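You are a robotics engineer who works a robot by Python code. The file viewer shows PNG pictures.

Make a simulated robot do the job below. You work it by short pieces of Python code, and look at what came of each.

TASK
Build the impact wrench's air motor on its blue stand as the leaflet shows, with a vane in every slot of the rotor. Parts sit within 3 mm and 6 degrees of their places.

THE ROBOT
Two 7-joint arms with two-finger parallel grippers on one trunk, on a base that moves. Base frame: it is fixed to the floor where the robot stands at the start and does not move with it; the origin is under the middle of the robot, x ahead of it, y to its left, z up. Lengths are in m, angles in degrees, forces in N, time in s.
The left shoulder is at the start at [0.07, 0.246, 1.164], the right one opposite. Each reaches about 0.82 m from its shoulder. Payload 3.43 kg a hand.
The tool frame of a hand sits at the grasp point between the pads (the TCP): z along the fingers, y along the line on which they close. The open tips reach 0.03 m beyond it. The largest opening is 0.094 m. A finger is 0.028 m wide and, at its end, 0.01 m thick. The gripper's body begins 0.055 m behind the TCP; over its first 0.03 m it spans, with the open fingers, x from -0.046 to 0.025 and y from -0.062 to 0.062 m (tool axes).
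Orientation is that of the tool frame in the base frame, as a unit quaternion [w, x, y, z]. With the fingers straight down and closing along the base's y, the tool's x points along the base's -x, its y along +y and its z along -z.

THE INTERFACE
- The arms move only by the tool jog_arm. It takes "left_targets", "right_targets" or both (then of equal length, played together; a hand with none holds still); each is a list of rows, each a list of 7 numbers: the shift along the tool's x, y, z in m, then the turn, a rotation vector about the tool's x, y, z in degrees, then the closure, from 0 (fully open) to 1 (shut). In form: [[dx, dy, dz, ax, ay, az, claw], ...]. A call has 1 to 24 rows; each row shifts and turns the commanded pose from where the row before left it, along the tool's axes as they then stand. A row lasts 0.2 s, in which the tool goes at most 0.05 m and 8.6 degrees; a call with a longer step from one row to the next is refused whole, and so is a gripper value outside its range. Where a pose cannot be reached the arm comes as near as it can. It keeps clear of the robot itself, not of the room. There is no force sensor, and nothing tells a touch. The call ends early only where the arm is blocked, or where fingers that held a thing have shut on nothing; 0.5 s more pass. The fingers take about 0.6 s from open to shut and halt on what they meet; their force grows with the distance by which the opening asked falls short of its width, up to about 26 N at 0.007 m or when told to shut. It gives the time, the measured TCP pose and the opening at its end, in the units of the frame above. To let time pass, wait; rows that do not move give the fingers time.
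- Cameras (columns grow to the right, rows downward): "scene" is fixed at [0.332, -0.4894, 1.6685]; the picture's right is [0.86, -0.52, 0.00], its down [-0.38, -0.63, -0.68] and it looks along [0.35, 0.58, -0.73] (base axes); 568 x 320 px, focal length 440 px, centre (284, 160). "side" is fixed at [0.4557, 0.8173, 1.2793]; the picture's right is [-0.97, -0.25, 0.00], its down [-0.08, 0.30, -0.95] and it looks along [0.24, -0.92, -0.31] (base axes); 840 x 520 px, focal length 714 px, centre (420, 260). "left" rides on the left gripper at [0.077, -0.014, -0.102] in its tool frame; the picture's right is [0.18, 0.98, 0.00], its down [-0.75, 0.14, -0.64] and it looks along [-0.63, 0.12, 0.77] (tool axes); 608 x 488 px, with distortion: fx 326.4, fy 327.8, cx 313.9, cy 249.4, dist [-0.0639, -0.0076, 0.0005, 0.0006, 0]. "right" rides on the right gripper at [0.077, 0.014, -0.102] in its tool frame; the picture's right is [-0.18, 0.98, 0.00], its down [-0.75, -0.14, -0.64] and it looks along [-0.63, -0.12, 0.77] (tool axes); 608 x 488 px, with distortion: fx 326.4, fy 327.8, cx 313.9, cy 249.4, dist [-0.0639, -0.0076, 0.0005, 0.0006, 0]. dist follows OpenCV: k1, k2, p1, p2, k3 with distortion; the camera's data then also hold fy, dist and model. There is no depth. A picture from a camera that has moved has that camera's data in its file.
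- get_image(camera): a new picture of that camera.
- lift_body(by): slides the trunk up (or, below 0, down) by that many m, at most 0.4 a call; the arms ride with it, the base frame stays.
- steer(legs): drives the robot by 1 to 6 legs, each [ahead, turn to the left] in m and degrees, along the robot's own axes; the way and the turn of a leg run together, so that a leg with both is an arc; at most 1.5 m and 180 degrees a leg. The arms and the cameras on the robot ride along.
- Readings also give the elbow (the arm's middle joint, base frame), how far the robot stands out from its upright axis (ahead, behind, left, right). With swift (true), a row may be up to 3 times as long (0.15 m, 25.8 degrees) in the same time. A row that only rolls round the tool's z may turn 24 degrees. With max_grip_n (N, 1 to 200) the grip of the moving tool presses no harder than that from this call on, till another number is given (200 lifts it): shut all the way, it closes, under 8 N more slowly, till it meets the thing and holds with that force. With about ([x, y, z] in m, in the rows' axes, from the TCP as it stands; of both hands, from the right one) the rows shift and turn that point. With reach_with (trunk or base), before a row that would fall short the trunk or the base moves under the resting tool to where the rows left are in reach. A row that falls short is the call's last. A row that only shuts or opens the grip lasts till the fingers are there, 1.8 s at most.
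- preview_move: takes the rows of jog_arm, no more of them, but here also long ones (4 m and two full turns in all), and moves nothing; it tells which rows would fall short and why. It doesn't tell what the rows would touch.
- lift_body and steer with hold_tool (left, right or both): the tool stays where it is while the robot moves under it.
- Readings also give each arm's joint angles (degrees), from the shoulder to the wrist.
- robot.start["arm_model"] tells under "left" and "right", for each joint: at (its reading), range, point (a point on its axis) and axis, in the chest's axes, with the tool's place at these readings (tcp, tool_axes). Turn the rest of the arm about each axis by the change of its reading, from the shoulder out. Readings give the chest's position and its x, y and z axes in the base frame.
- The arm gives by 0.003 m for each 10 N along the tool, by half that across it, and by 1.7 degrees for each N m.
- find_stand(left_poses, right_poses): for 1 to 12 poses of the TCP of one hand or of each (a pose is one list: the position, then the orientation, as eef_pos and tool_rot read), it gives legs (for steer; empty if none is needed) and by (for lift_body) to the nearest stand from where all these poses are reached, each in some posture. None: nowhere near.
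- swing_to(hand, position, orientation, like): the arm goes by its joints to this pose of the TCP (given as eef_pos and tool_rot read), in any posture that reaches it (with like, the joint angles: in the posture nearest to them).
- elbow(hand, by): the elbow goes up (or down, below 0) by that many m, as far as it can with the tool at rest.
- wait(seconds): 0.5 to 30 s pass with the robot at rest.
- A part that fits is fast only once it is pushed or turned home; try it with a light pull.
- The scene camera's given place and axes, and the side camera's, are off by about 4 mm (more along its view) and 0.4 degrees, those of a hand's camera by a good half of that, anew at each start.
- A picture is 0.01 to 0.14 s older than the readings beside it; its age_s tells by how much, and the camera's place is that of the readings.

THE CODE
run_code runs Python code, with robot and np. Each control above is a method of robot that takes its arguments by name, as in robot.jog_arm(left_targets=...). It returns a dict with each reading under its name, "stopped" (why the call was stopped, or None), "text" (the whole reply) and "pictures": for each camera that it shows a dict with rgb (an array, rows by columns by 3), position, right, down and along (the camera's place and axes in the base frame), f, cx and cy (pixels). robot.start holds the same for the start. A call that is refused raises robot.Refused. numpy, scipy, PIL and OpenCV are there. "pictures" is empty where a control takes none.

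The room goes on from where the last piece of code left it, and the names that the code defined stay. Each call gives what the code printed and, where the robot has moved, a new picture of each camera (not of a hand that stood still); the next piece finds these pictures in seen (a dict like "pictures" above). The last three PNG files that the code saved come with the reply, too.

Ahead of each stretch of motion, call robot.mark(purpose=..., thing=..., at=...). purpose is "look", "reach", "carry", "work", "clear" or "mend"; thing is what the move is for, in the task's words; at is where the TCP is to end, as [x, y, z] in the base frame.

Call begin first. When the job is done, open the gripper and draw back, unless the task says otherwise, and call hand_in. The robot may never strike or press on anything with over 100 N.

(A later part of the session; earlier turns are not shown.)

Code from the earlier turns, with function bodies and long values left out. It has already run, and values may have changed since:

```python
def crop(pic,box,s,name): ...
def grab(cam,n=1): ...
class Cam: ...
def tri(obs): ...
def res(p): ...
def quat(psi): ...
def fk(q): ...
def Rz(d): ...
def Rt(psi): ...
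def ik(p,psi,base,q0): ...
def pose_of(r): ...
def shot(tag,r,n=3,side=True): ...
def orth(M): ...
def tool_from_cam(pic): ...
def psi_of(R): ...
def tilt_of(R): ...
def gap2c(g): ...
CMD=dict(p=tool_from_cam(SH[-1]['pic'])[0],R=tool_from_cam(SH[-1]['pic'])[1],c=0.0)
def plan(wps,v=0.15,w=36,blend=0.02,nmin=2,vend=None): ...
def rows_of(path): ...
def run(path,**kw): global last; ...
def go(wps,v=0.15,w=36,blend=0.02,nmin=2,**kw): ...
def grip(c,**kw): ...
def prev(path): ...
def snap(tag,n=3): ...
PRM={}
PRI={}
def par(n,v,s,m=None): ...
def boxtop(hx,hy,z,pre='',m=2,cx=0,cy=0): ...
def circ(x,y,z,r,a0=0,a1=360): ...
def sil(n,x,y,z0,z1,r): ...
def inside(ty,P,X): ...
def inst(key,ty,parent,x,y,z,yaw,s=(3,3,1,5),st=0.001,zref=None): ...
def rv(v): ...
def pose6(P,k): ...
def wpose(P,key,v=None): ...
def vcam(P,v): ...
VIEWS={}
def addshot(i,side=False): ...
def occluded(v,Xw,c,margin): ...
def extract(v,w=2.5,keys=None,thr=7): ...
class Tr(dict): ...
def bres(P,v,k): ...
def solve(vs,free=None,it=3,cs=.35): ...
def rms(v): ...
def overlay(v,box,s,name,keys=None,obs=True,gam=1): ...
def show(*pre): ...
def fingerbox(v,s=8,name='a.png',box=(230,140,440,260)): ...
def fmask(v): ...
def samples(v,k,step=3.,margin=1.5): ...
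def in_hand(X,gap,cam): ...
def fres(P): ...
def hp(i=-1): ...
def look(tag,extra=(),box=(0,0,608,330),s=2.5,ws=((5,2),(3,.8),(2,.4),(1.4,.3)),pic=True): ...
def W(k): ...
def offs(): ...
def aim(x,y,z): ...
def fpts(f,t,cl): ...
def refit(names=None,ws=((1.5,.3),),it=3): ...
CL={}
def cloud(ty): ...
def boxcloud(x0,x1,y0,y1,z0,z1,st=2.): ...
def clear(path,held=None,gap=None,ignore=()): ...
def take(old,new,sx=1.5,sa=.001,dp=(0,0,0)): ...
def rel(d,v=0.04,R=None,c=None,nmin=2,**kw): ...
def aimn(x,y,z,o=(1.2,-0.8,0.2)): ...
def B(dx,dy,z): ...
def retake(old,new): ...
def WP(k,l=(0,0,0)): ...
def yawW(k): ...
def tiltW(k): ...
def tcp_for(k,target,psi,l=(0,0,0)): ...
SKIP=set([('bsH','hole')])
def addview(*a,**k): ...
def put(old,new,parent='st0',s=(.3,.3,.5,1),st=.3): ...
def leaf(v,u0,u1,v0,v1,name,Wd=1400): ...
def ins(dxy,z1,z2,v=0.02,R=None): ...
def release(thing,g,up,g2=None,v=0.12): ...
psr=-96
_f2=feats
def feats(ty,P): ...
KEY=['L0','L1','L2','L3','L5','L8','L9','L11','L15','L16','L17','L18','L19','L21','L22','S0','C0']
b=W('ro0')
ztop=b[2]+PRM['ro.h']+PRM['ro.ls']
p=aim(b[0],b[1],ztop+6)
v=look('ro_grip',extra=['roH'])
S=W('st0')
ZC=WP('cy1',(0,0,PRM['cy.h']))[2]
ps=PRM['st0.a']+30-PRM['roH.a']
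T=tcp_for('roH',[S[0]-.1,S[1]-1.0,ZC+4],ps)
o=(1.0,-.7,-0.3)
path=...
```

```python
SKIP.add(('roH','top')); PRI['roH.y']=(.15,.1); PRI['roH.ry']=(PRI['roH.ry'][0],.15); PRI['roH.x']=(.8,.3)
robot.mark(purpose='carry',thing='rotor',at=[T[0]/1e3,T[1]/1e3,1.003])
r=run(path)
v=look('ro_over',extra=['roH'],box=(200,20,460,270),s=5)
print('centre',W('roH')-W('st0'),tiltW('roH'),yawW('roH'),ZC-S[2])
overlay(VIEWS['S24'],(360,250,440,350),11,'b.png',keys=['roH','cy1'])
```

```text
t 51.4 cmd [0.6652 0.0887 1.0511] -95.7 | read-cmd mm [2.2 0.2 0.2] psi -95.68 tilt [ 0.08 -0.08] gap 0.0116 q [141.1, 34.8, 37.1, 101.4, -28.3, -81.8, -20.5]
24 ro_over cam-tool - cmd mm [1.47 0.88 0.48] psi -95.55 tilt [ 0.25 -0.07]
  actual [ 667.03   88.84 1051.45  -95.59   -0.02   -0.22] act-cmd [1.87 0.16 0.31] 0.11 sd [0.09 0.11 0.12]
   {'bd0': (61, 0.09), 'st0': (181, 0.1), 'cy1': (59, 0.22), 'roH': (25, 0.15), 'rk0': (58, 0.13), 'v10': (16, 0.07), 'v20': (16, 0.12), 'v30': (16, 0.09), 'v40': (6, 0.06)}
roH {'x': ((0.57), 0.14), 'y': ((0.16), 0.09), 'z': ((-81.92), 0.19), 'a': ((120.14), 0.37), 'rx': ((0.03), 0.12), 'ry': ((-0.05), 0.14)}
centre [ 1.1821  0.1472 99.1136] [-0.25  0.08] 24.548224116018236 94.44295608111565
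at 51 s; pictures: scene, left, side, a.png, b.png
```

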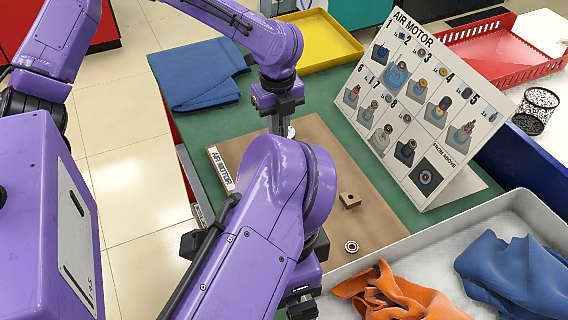

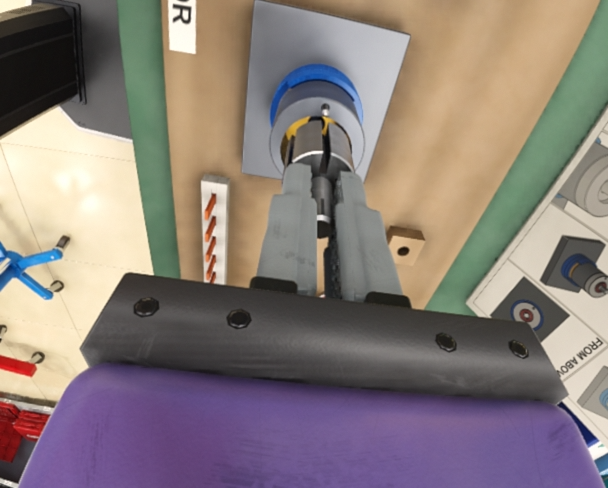

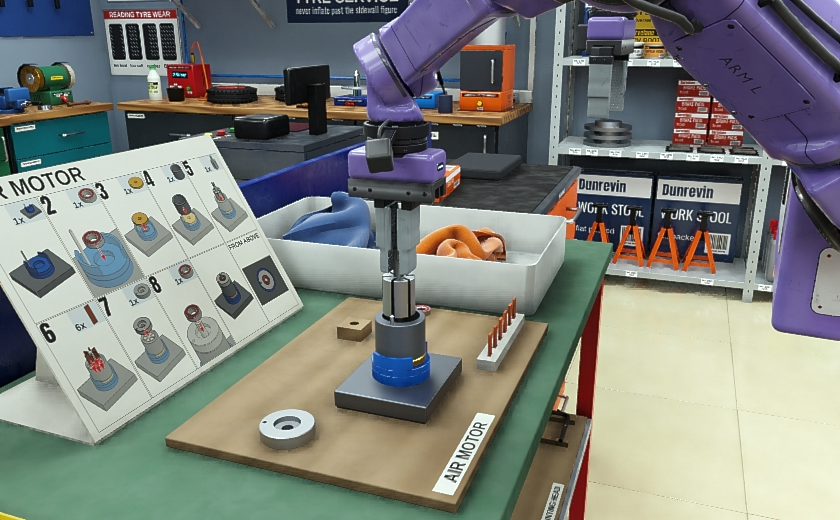

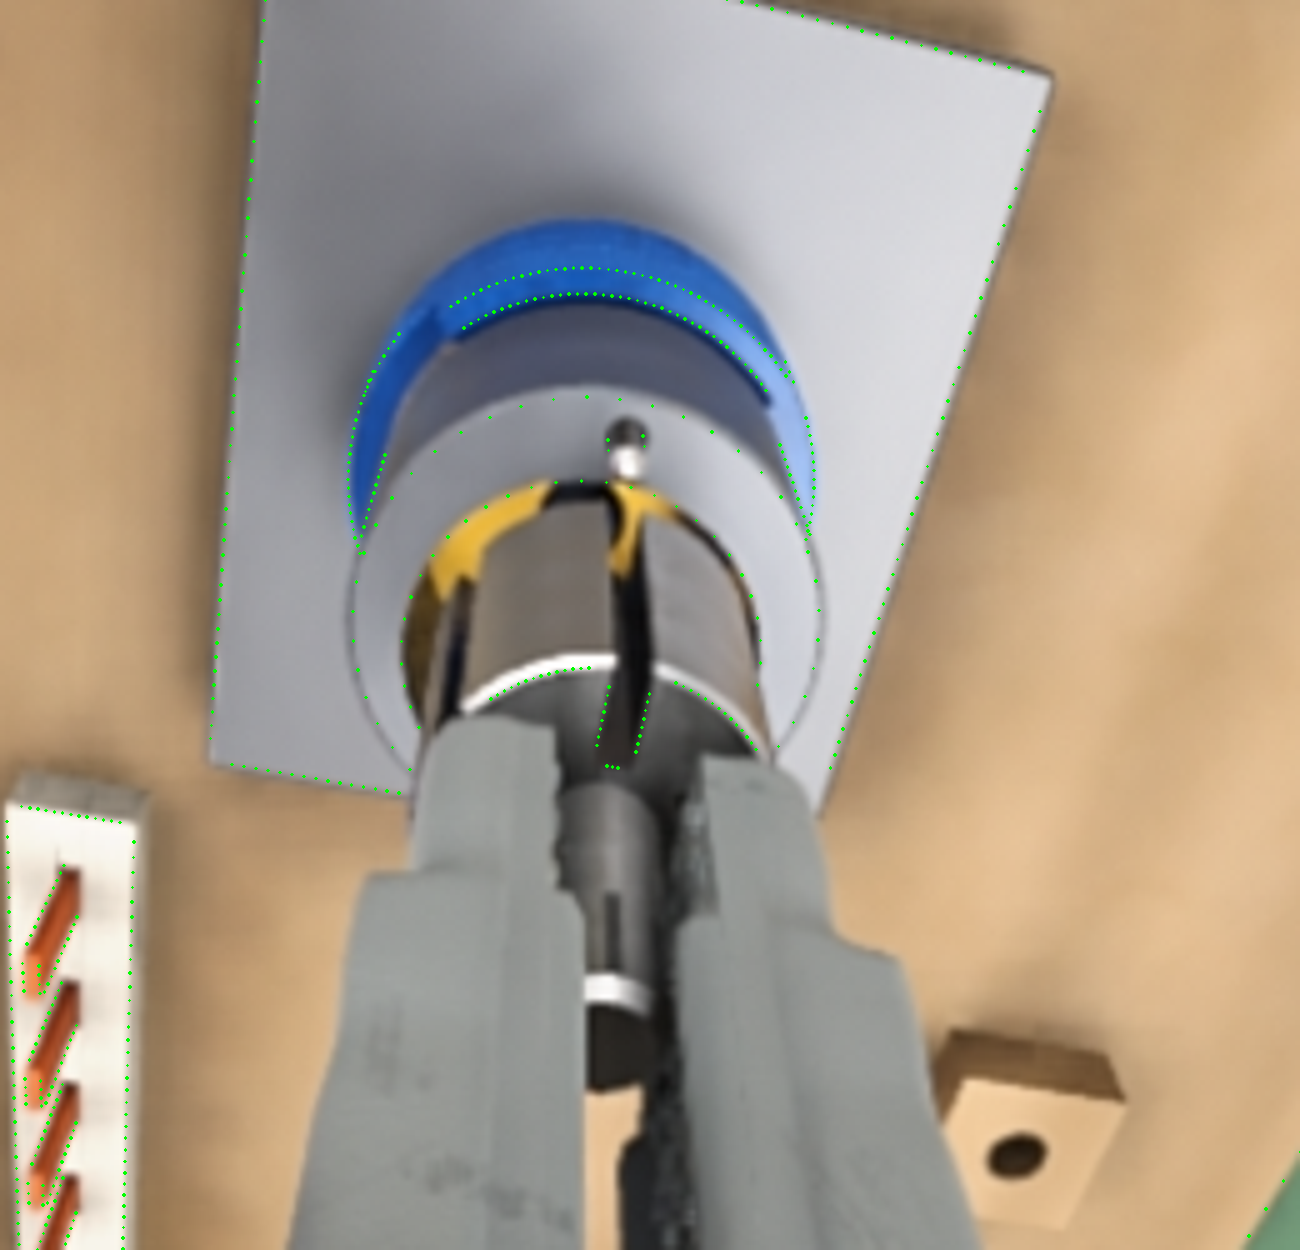

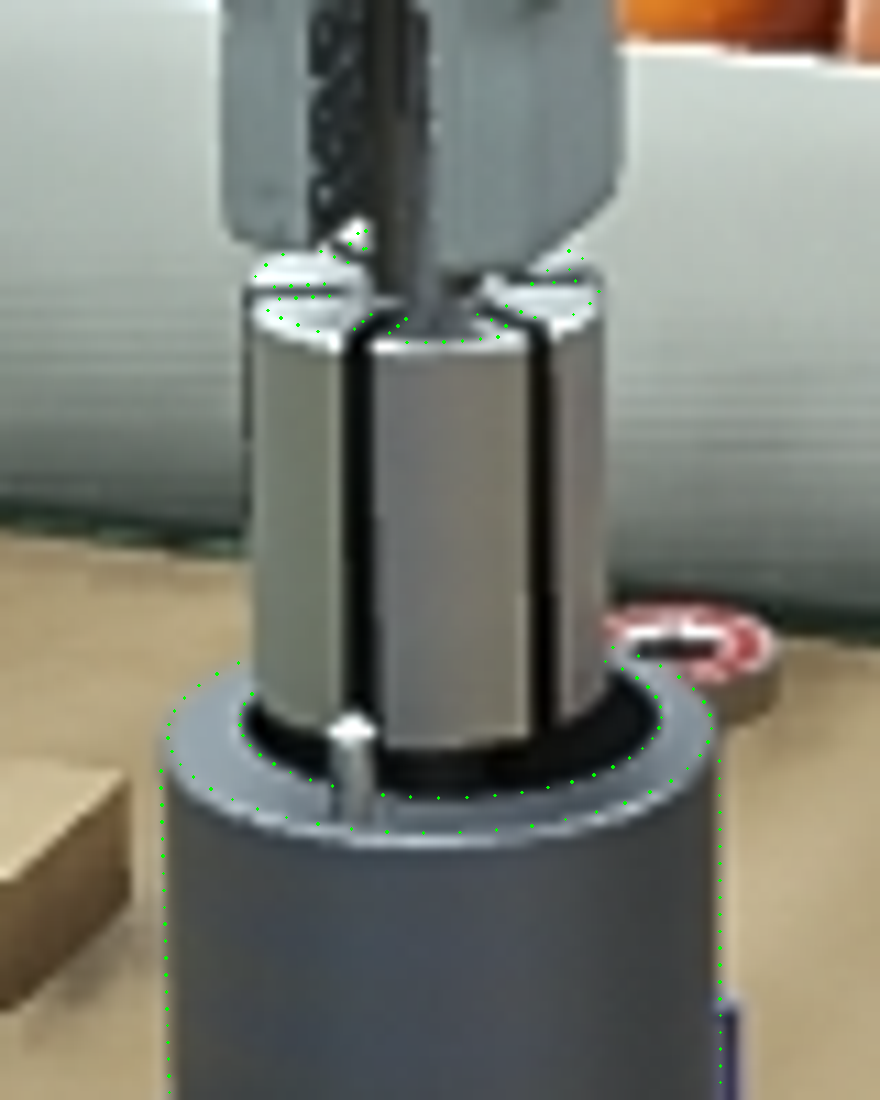

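```python
r=ins((-1.15,-0.35),3,30,v=0.03,R=ps-0.4)
v=look('ro_in',extra=['roH'],box=(200,20,460,270),s=5)
print('centre',W('roH')-W('st0'),tiltW('roH'),yawW('roH'),ZC-S[2])
```

```text
t 53.3 cmd [0.664  0.0883 1.0211] -96.1 | read-cmd mm [ 1.9 -0.5 -0.9] psi -96.16 tilt [ 0.16 -0.01] gap 0.0116 q [138.3, 34.5, 36.0, 102.7, -32.3, -77.0, -21.4]
25 ro_in cam-tool - cmd mm [ 1.79 -0.3  -1.56] psi -96.1 tilt [ 0.15 -0.05]
  actual [ 665.48   87.68 1020.26  -96.14   -0.02   -0.16] act-cmd [ 1.47 -0.65 -0.89] -0.05 sd [0.07 0.08 0.1 ]
   {'bd0': (55, 0.09), 'st0': (197, 0.09), 'cy1': (56, 0.2), 'roH': (25, 0.08), 'rk0': (44, 0.1), 'v10': (18, 0.14), 'v20': (19, 0.14), 'v30': (10, 0.07)}
roH {'x': ((0.56), 0.14), 'y': ((0.16), 0.09), 'z': ((-81.92), 0.19), 'a': ((120.1), 0.35), 'rx': ((0.05), 0.12), 'ry': ((-0.05), 0.14)}
centre [-0.4657 -0.9991 67.9215] [-0.21  0.08] 23.95320905613638 94.44295608111565
at 53 s; pictures: scene, left, side, a.png
```

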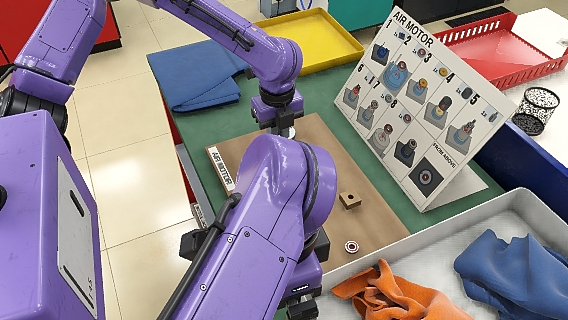

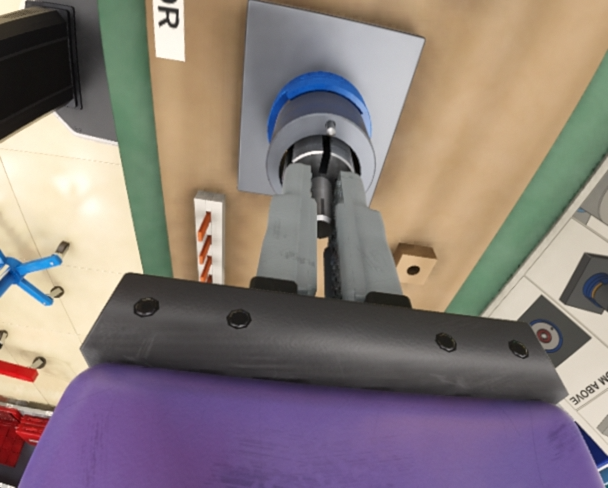

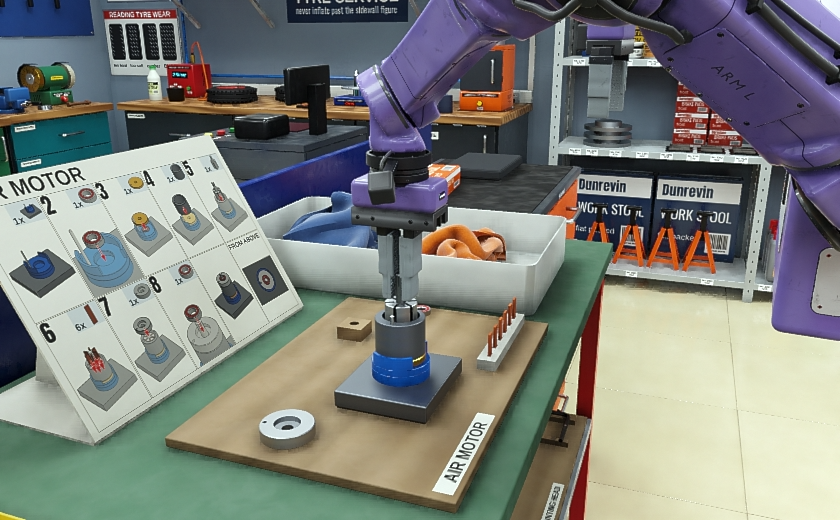

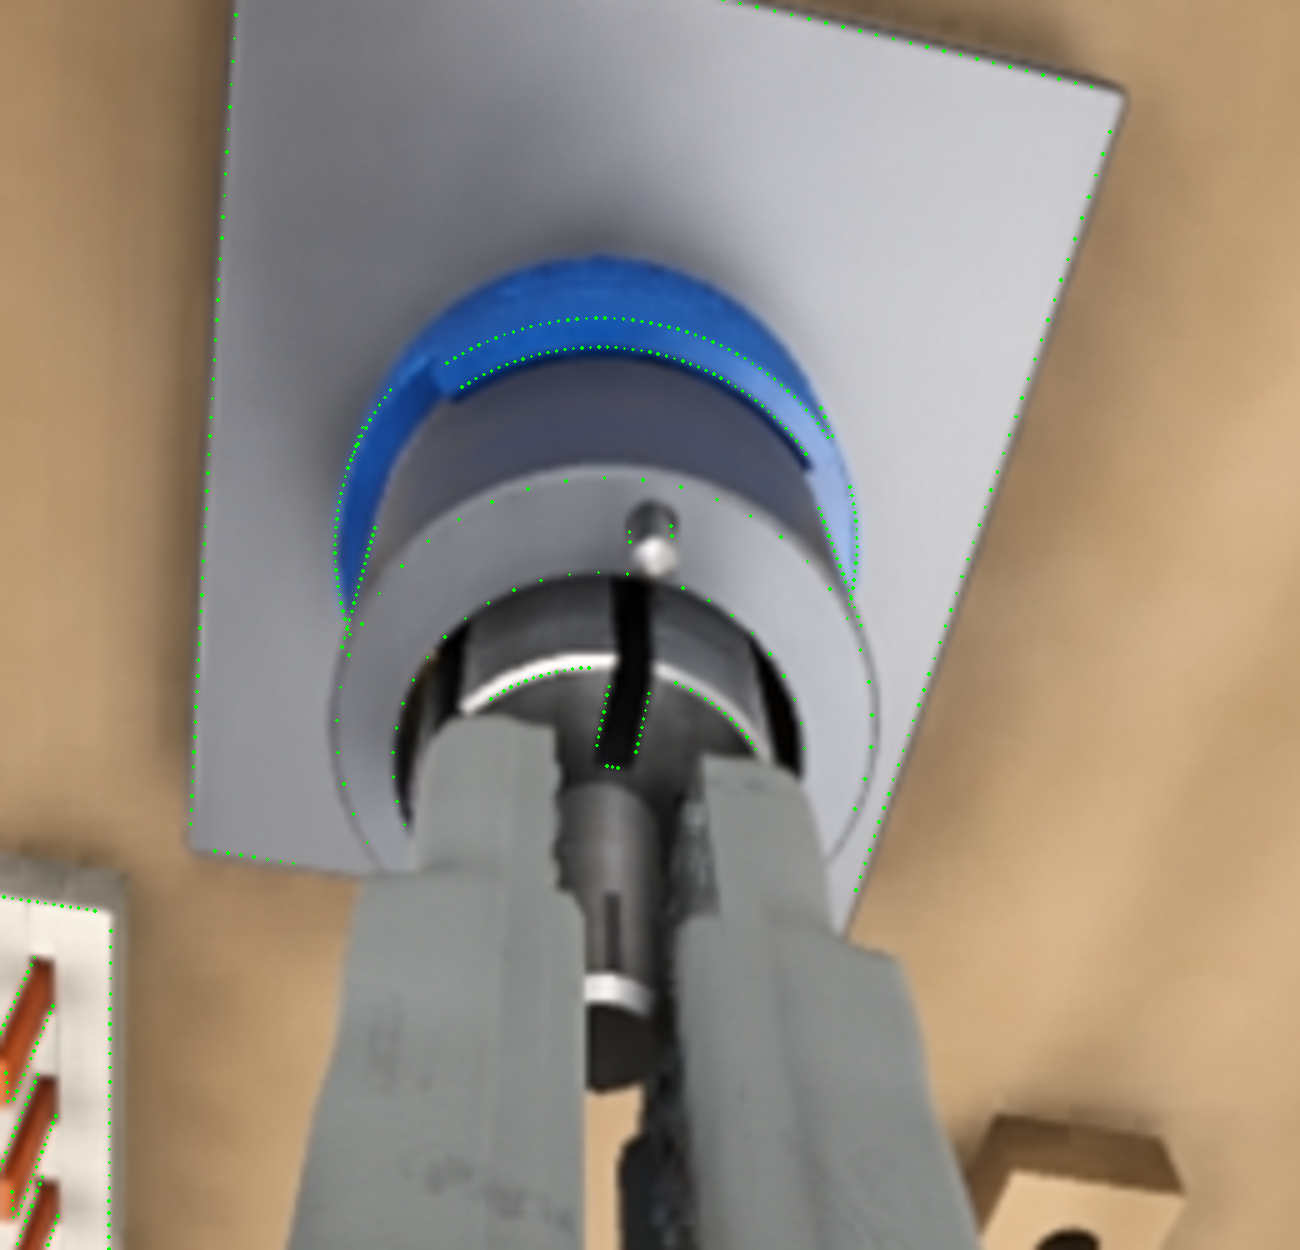

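```python
r=ins((0.35,0.9),0.8,8,v=0.012)
v=look('ro_in2',extra=['roH'],box=(200,20,460,270),s=5,pic=False)
print('centre',W('roH')-W('st0'),tiltW('roH'),yawW('roH'))
```

```text
t 54.6 cmd [0.6644 0.0892 1.0131] -96.1 | read-cmd mm [ 1.2 -1.4 -0.6] psi -96.16 tilt [ 0.16 -0.01] gap 0.0116 q [137.7, 34.5, 35.7, 102.9, -33.2, -75.9, -21.6]
26 ro_in2 cam-tool - cmd mm [ 0.74  0.   -0.54] psi -96.15 tilt [0.13 0.01]
  actual [ 665.56   88.26 1013.16  -96.13    0.02   -0.17] act-cmd [ 1.2  -0.97  0.02] -0.04 sd [0.06 0.07 0.1 ]
   {'bd0': (55, 0.12), 'st0': (199, 0.09), 'cy1': (55, 0.18), 'roH': (25, 0.07), 'rk0': (37, 0.17), 'v10': (20, 0.12), 'v20': (20, 0.15), 'v30': (6, 0.08)}
roH {'x': ((0.58), 0.14), 'y': ((0.16), 0.09), 'z': ((-81.91), 0.19), 'a': ((119.94), 0.35), 'rx': ((0.04), 0.12), 'ry': ((-0.05), 0.14)}
centre [-0.3738 -0.3768 60.8324] [-0.21  0.03] 23.80976951981578
at 55 s; pictures: scene, left, side
```

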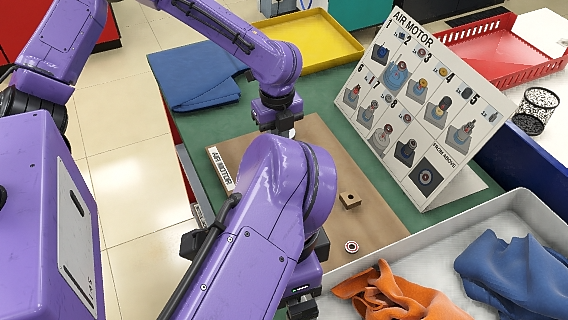

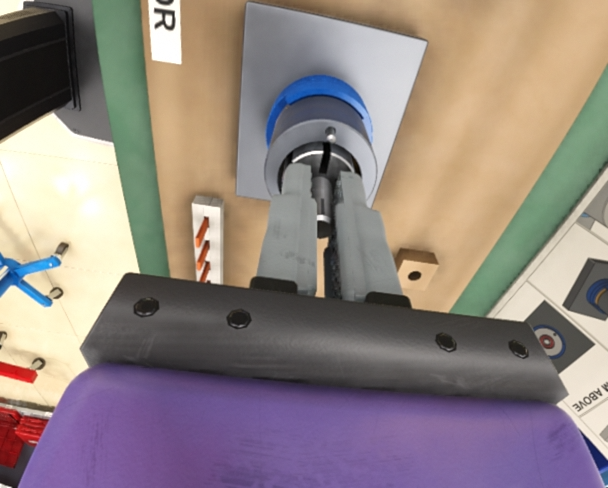

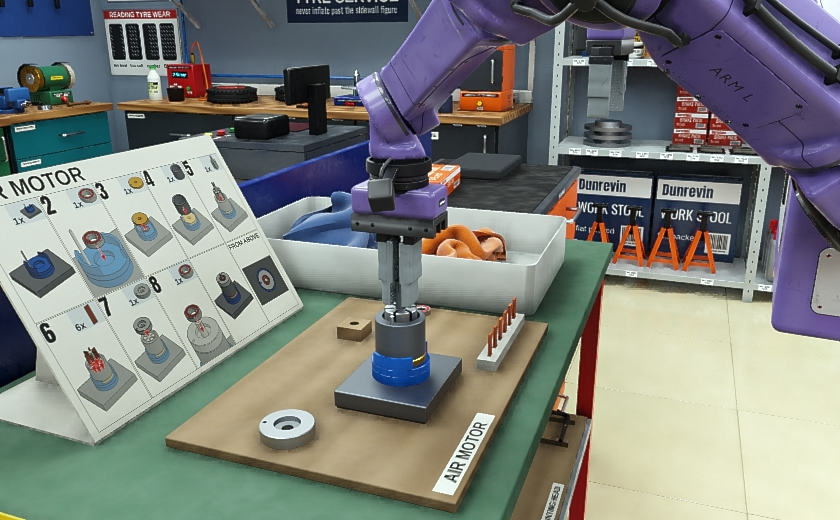

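```python
r=ins((0.3,0.3),1.5,11.2,v=0.015)
v=look('ro_seat',extra=['roH'],box=(200,20,460,270),s=5)
print('centre',W('roH')-W('st0'),tiltW('roH'),yawW('roH'),'top-cyl top',WP('roH',(0,0,PRM['ro.h']))[2]-ZC)
```

```text
t 55.9 cmd [0.6647 0.0895 1.0019] -96.1 | read-cmd mm [ 0.9 -0.2  1.7] psi -96.08 tilt [ 0.08 -0.09] gap 0.0116 q [135.9, 35.0, 36.2, 103.0, -35.1, -75.0, -21.1]
27 ro_seat cam-tool - cmd mm [ 1.17 -1.18  0.72] psi -96.09 tilt [ 0.11 -0.04]
  actual [ 665.86   88.64 1002.51  -96.1    -0.03   -0.1 ] act-cmd [ 1.2  -0.89  0.56] -0.0 sd [0.06 0.07 0.1 ]
   {'bd0': (52, 0.08), 'st0': (203, 0.09), 'cy1': (52, 0.33), 'roH': (25, 0.09), 'rk0': (33, 0.09), 'v10': (20, 0.09), 'v20': (12, 0.09), 'v30': (2, 0.11)}
roH {'x': ((0.58), 0.14), 'y': ((0.15), 0.09), 'z': ((-81.91), 0.19), 'a': ((120.02), 0.35), 'rx': ((0.07), 0.12), 'ry': ((-0.05), 0.14)}
centre [-0.176  -0.0782 50.1765] [-0.17  0.09] 23.921786111647158 top-cyl top -0.666678509678718
at 56 s; pictures: scene, left, side, a.png
```

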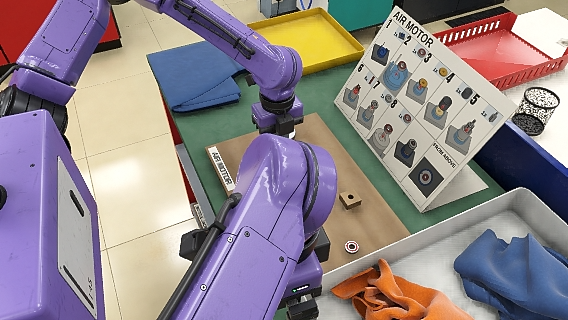

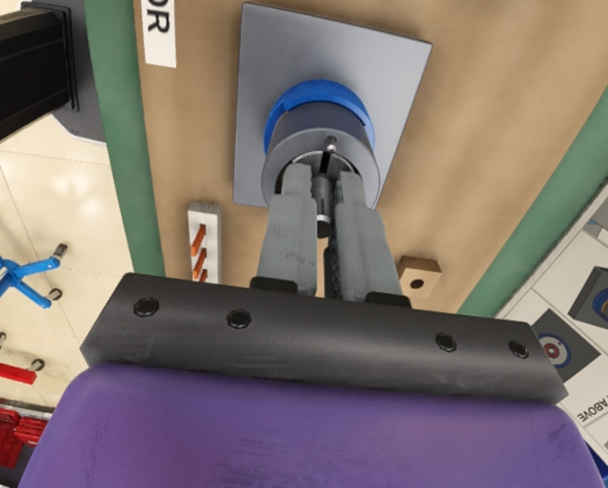

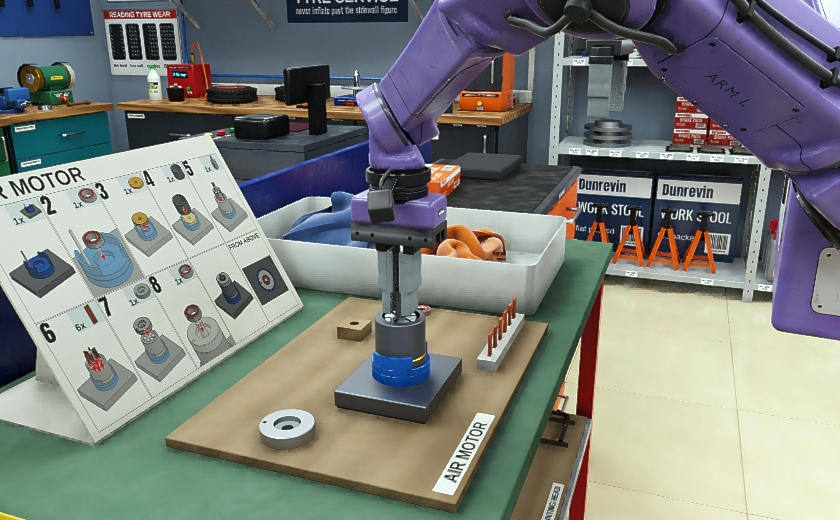

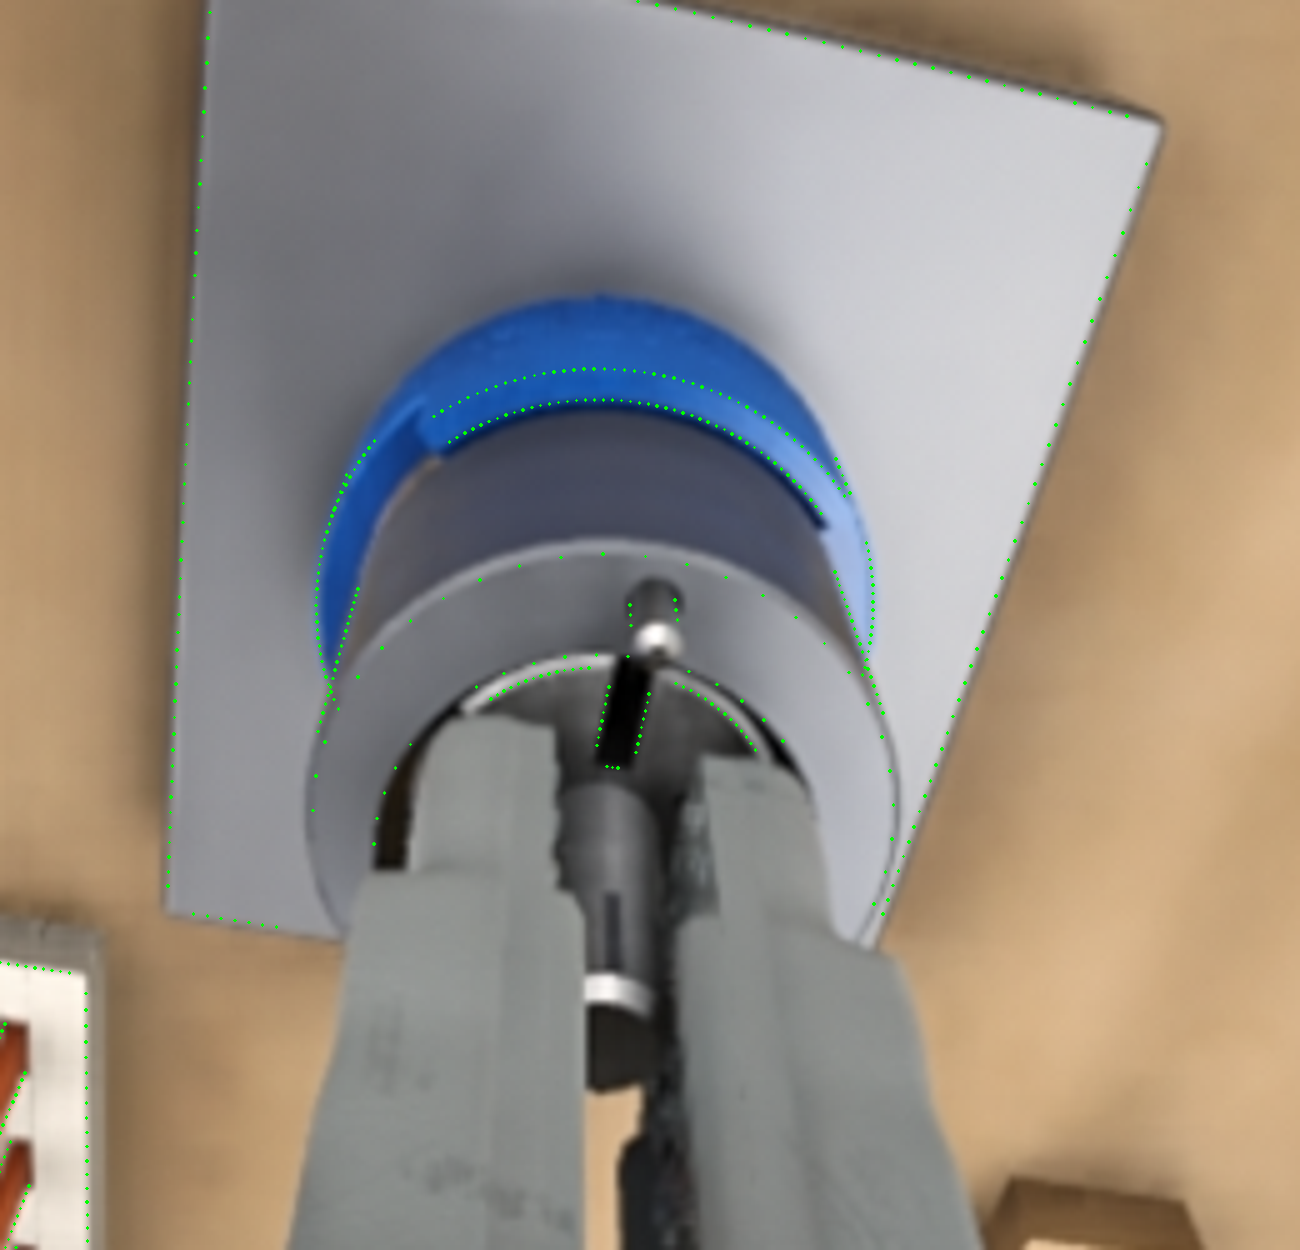

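```python
put('roH','ro1',s=(.4,.4,.3,1.5),st=.1); SKIP.add(('ro1','top'))
r=release('rotor',26,34,g2=44)
v=look('ro_clear',extra=['ro1'],box=(240,70,400,230),s=8)
KEY+=['L24','L27','L28']
for k in KEY: VIEWS[k]['skip'].add(('ro0','top'))
refit(names=KEY,ws=((1.4,.3),))
show('left','ro','ro1','cy1','cy','st0','va','h28')
overlay(v,(250,85,390,225),9,'a.png')
```

```text
t 57.6 cmd [0.6647 0.0895 1.0359] -96.1 | read-cmd mm [ 0.5 -0.6 -0.3] psi -96.16 tilt [0.09 0.08] gap 0.0435 q [139.6, 34.9, 36.7, 102.1, -30.4, -79.6, -21.1]
28 ro_clear cam-tool - cmd mm [ 1.57 -0.02  0.18] psi -96.15 tilt [0.04 0.06]
  actual [ 665.67   88.94 1035.98  -96.16    0.07   -0.09] act-cmd [ 1.01 -0.59  0.04] -0.06 sd [0.08 0.11 0.11]
   {'bd0': (54, 0.11), 'st0': (184, 0.09), 'cy1': (86, 0.28), 'ro1': (77, 0.1), 'rk0': (10, 0.08)}
ro1 {'x': ((-0.28), 0.09), 'y': ((0.05), 0.14), 'z': ((50.54), 0.25), 'a': ((30.02), 0.14), 'rx': ((-0.03), 0.1), 'ry': ((0.01), 0.09)}
left {'tx': ((-0.34), 0.16), 'ty': ((-1.91), 0.12), 'tz': ((-0.37), 0.25), 'wx': ((0.04), 0.02), 'wy': ((-0.28), 0.04), 'wz': ((0.01), 0.05), 'bias': ((0.24), 0.01)}
ro {'R': ((17.72), 0.03), 'rs': ((6.09), 0.03), 'ls': ((32.88), 2.0), 'w': ((3.77), 0.03), 'r0': ((7.88), 0.03), 'rt': ((4.7), 0.5)}
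ro1 {'x': ((-0.31), 0.1), 'y': ((0.13), 0.15), 'z': ((50.47), 0.25), 'a': ((30.03), 0.14), 'rx': ((-0.03), 0.1), 'ry': ((-0.01), 0.09)}
cy1 {'x': ((0.17), 0.06), 'y': ((0.38), 0.09), 'z': ((50.0), 0.17), 'a': ((0.19), 0.77), 'rx': ((-0.03), 0.09), 'ry': ((0.01), 0.08)}
cy {'R': ((28.02), 0.05), 'h': ((44.19), 0.13), 'r': ((21.84), 0.03), 'e': ((3.01), 0.04), 'rh': ((2.38), 0.02), 'Rs': ((28.95), 0.04)}
st0 {'x': ((666.28), 0.13), 'y': ((88.08), 0.15), 'a': ((-6.29), 0.06)}
va {'t': ((2.86), 0.02), 'w': ((9.93), 0.05)}
h28 {'x': ((665.65), 0.15), 'y': ((89.05), 0.17), 'z': ((1035.98), 0.16), 'a': ((-96.16), 0.04), 'rx': ((0.05), 0.05), 'ry': ((-0.09), 0.04)}
at 58 s; pictures: scene, left, side, a.png
```

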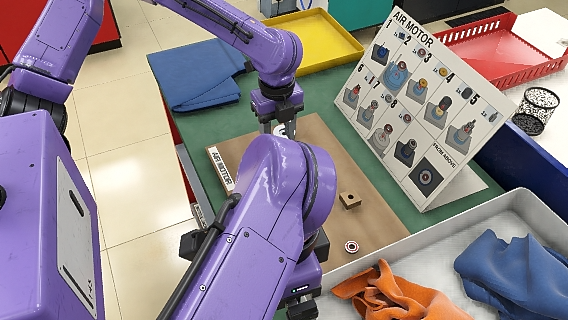

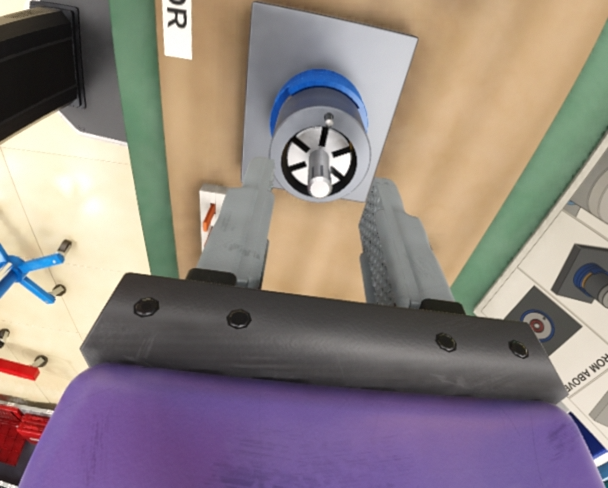

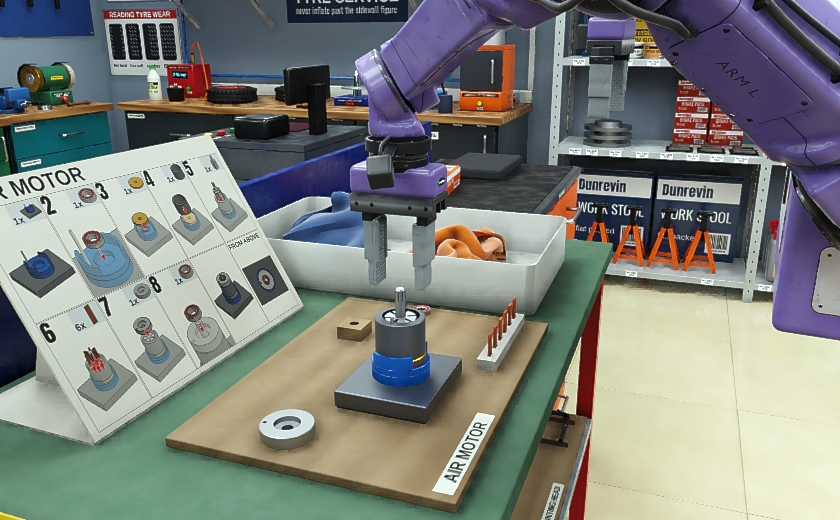

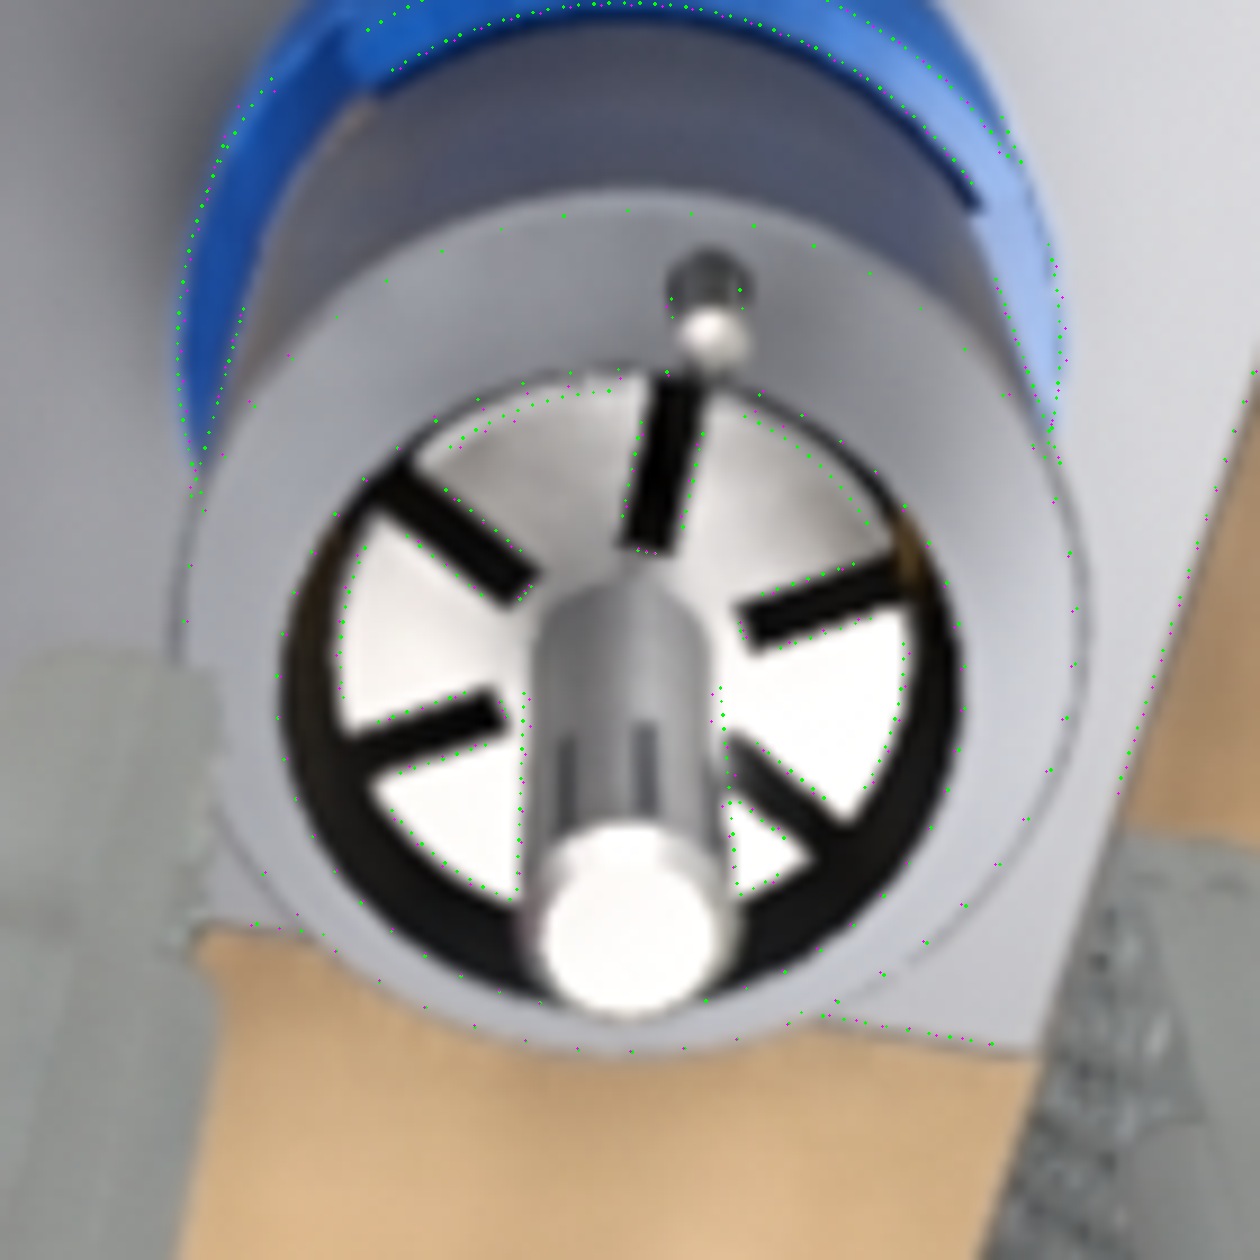

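```python
par('ro.ls',32.3,.01)
# bin rim
cs_=vcam(PRM,VIEWS['S0']); cc_=vcam(PRM,VIEWS['C0'])
print('bin rim corner',tri([(cs_,np.array([533,265.5])),(cc_,np.array([303,285.]))]))
for n,v_ in {'va.h':43.6}.items(): par(n,v_,.01)
for i in range(1,7): par('v%d0.z'%i,.2,.1)
CL.clear()
PSV=PRM['rk0.a']-90; ZG=PRM['bd0.z']+43.8+20.5
def vane_tcp(k,xo): b=W(k); return np.array([b[0],b[1],ZG])-Rz(PSV)@[xo,0,0]
T=vane_tcp('v60',-9); print(T)
o=(1.1,-.7,0)
robot.mark(purpose='reach',thing='vane',at=[float(x) for x in T/1000])
path=plan([(aimn(T[0]+45,T[1]+100,1020,o),PSV,gap2c(.03)),(aimn(T[0],T[1]+5,T[2]+42,o),PSV,gap2c(.024)),(aimn(T[0],T[1],T[2]+17,o),PSV,None)],v=0.17,blend=0.02)
clear(path); prev(path)
```

```text
bin rim corner [ 546.1885 -195.4025  944.3434]
[ 561.0729 -140.8238  934.8635]
clearance 11 15.8f-ro1 11.7f-ro1 17.2f-ro1 - - - - - - 18.7f-v60 13.5f-v60
11 every row is in reach
at 58 s; pictures: scene, side
```

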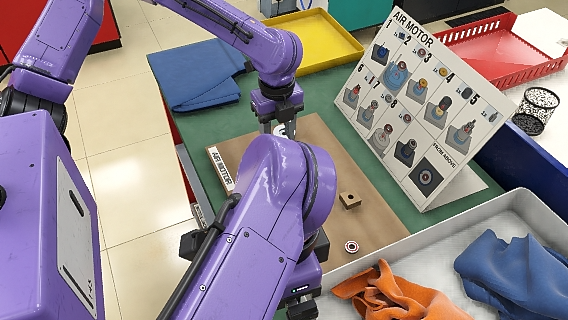

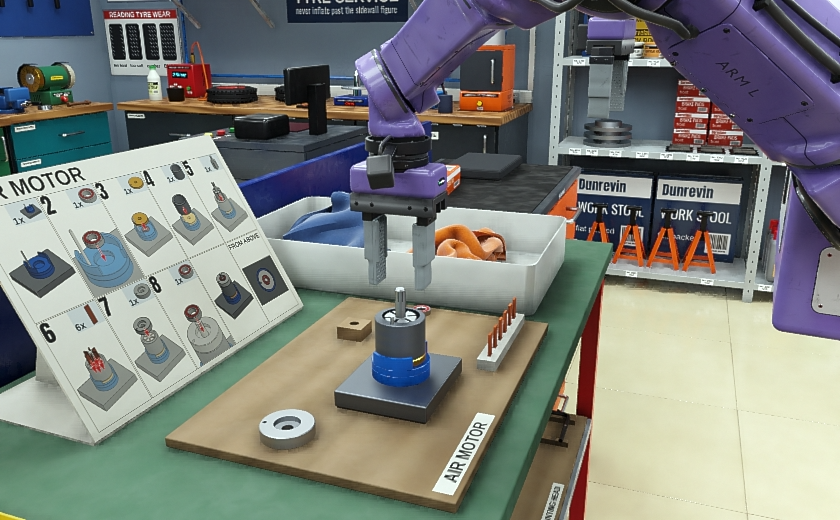

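```python
r=run(path)
v=look('v6_above')
print(vane_tcp('v60',-9)-hp()[:3])
```

```text
t 60.3 cmd [ 0.56   -0.1401  0.9519] -96.24 | read-cmd mm [-1.7 -0.5 -2.7] psi -96.16 tilt [ 0.16 -0.01] gap 0.0246 q [126.5, -2.0, 48.1, 93.6, -29.4, -63.3, -0.7]
29 v6_above cam-tool - cmd mm [-0.38 -0.39 -1.34] psi -96.04 tilt [0.16 0.15]
  actual [ 559.57 -140.49  950.38  -96.06    0.03   -0.26] act-cmd [-0.4  -0.37 -1.49] 0.18 sd [0.04 0.11 0.2 ]
   {'bd0': (32, 0.09), 'b20': (64, 0.12), 'rk0': (55, 0.27), 'v40': (14, 0.05), 'v50': (17, 0.17), 'v60': (18, 0.14)}
[  1.5021  -0.3301 -15.5138]
at 60 s; pictures: scene, left, side, a.png
```

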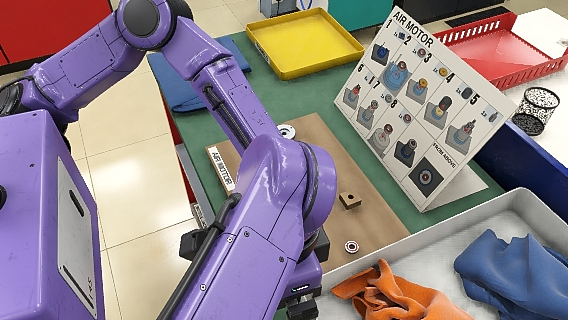

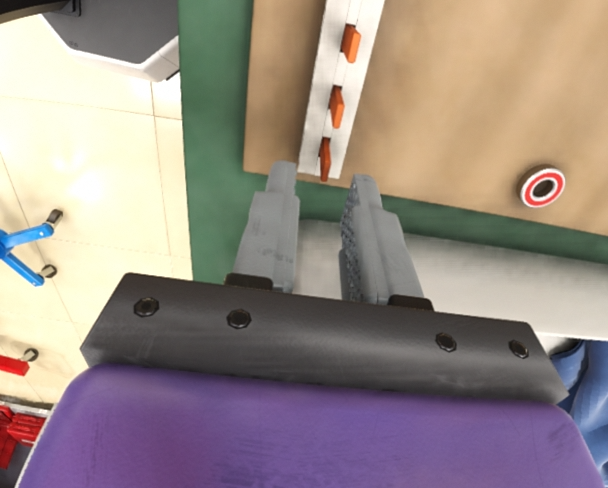

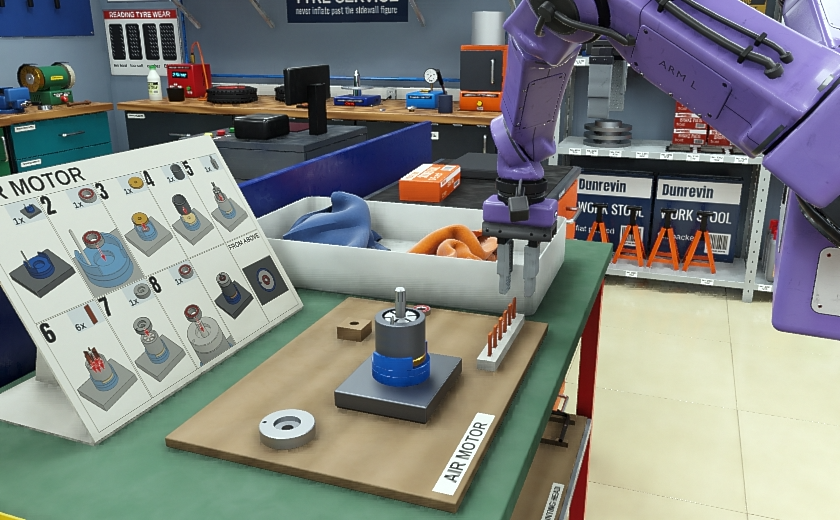

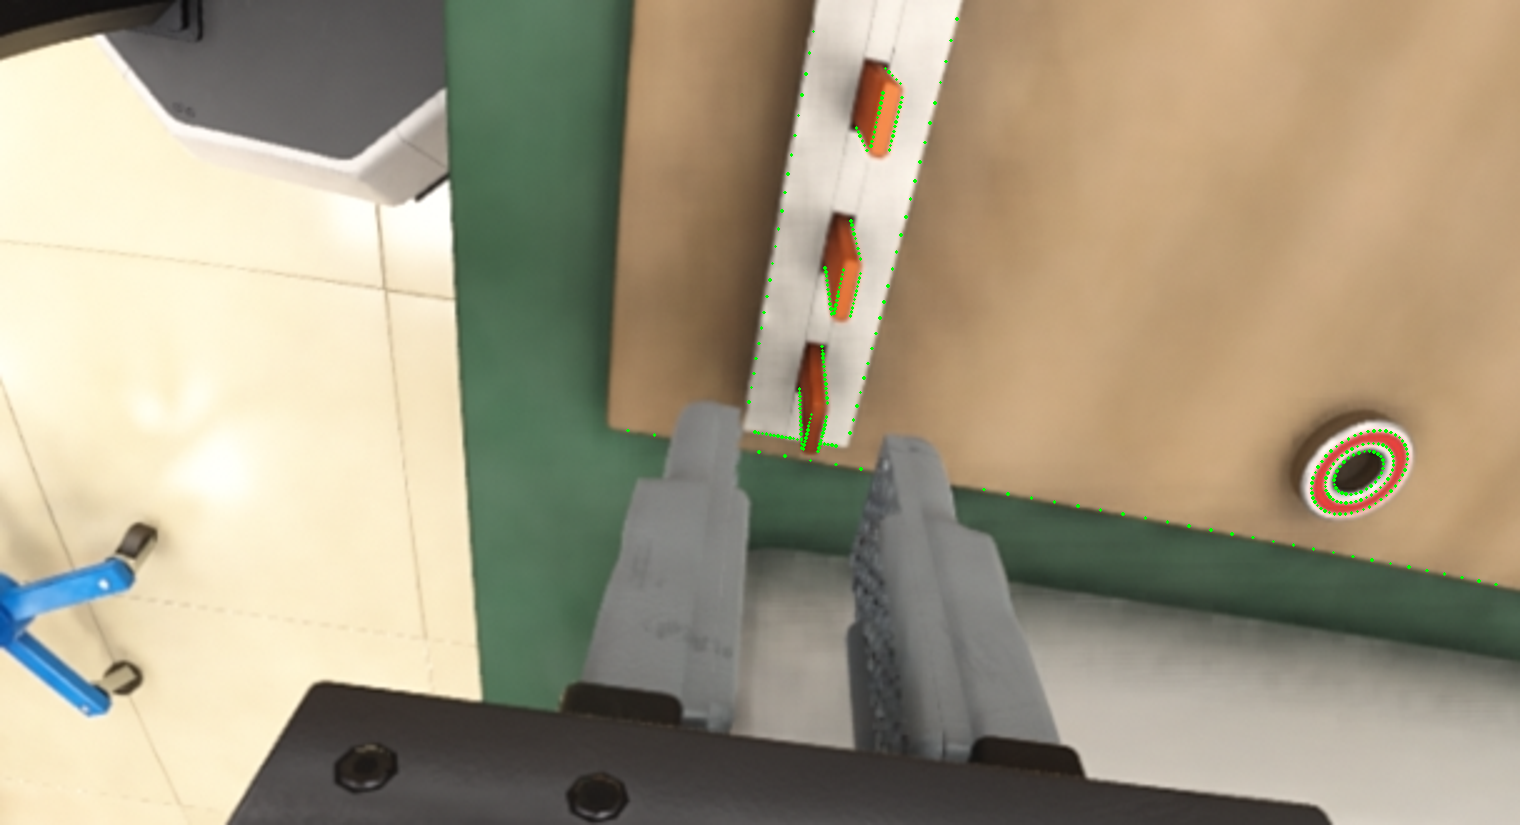

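```python
d=vane_tcp('v60',-9)-hp()[:3]
r=rel([d[0]*.85,d[1],d[2]-.5],v=0.05,c=gap2c(.014))
v=look('v6_at',box=(230,60,420,260),s=6)
e=Rz(-PSV)@(vane_tcp('v60',-9)-hp()[:3]); print('err in hand axes',e)
if abs(e[1])<.7 and abs(e[0])<1 and abs(e[2])<1.5:
    r=grip(1.0); take('v60','v6H',sa=.3)
    v=look('v6_grip',extra=['v6H'],pic=False); retake('v60','v6H'); overlay(v,(280,100,380,220),10,'b.png')
```

```text
t 61.4 cmd [ 0.5612 -0.1405  0.9358] -96.24 | read-cmd mm [ 1.  -0.9  0.4] psi -96.16 tilt [ 0.16 -0.01] gap 0.0154 q [124.8, -3.0, 47.0, 92.6, -30.6, -61.6, -1.2]
30 v6_at cam-tool - cmd mm [ 0.98 -0.98  0.48] psi -96.05 tilt [0.19 0.14]
  actual [ 562.36 -141.24  935.77  -96.07    0.04   -0.22] act-cmd [ 1.11 -0.79 -0.08] 0.17 sd [0.03 0.07 0.18]
   {'bd0': (30, 0.09), 'b20': (65, 0.09), 'rk0': (45, 0.32), 'v40': (17, 0.07), 'v50': (20, 0.15), 'v60': (20, 0.21)}
err in hand axes [-0.2777 -1.3232 -0.9061]
at 61 s; pictures: scene, left, side, a.png
```

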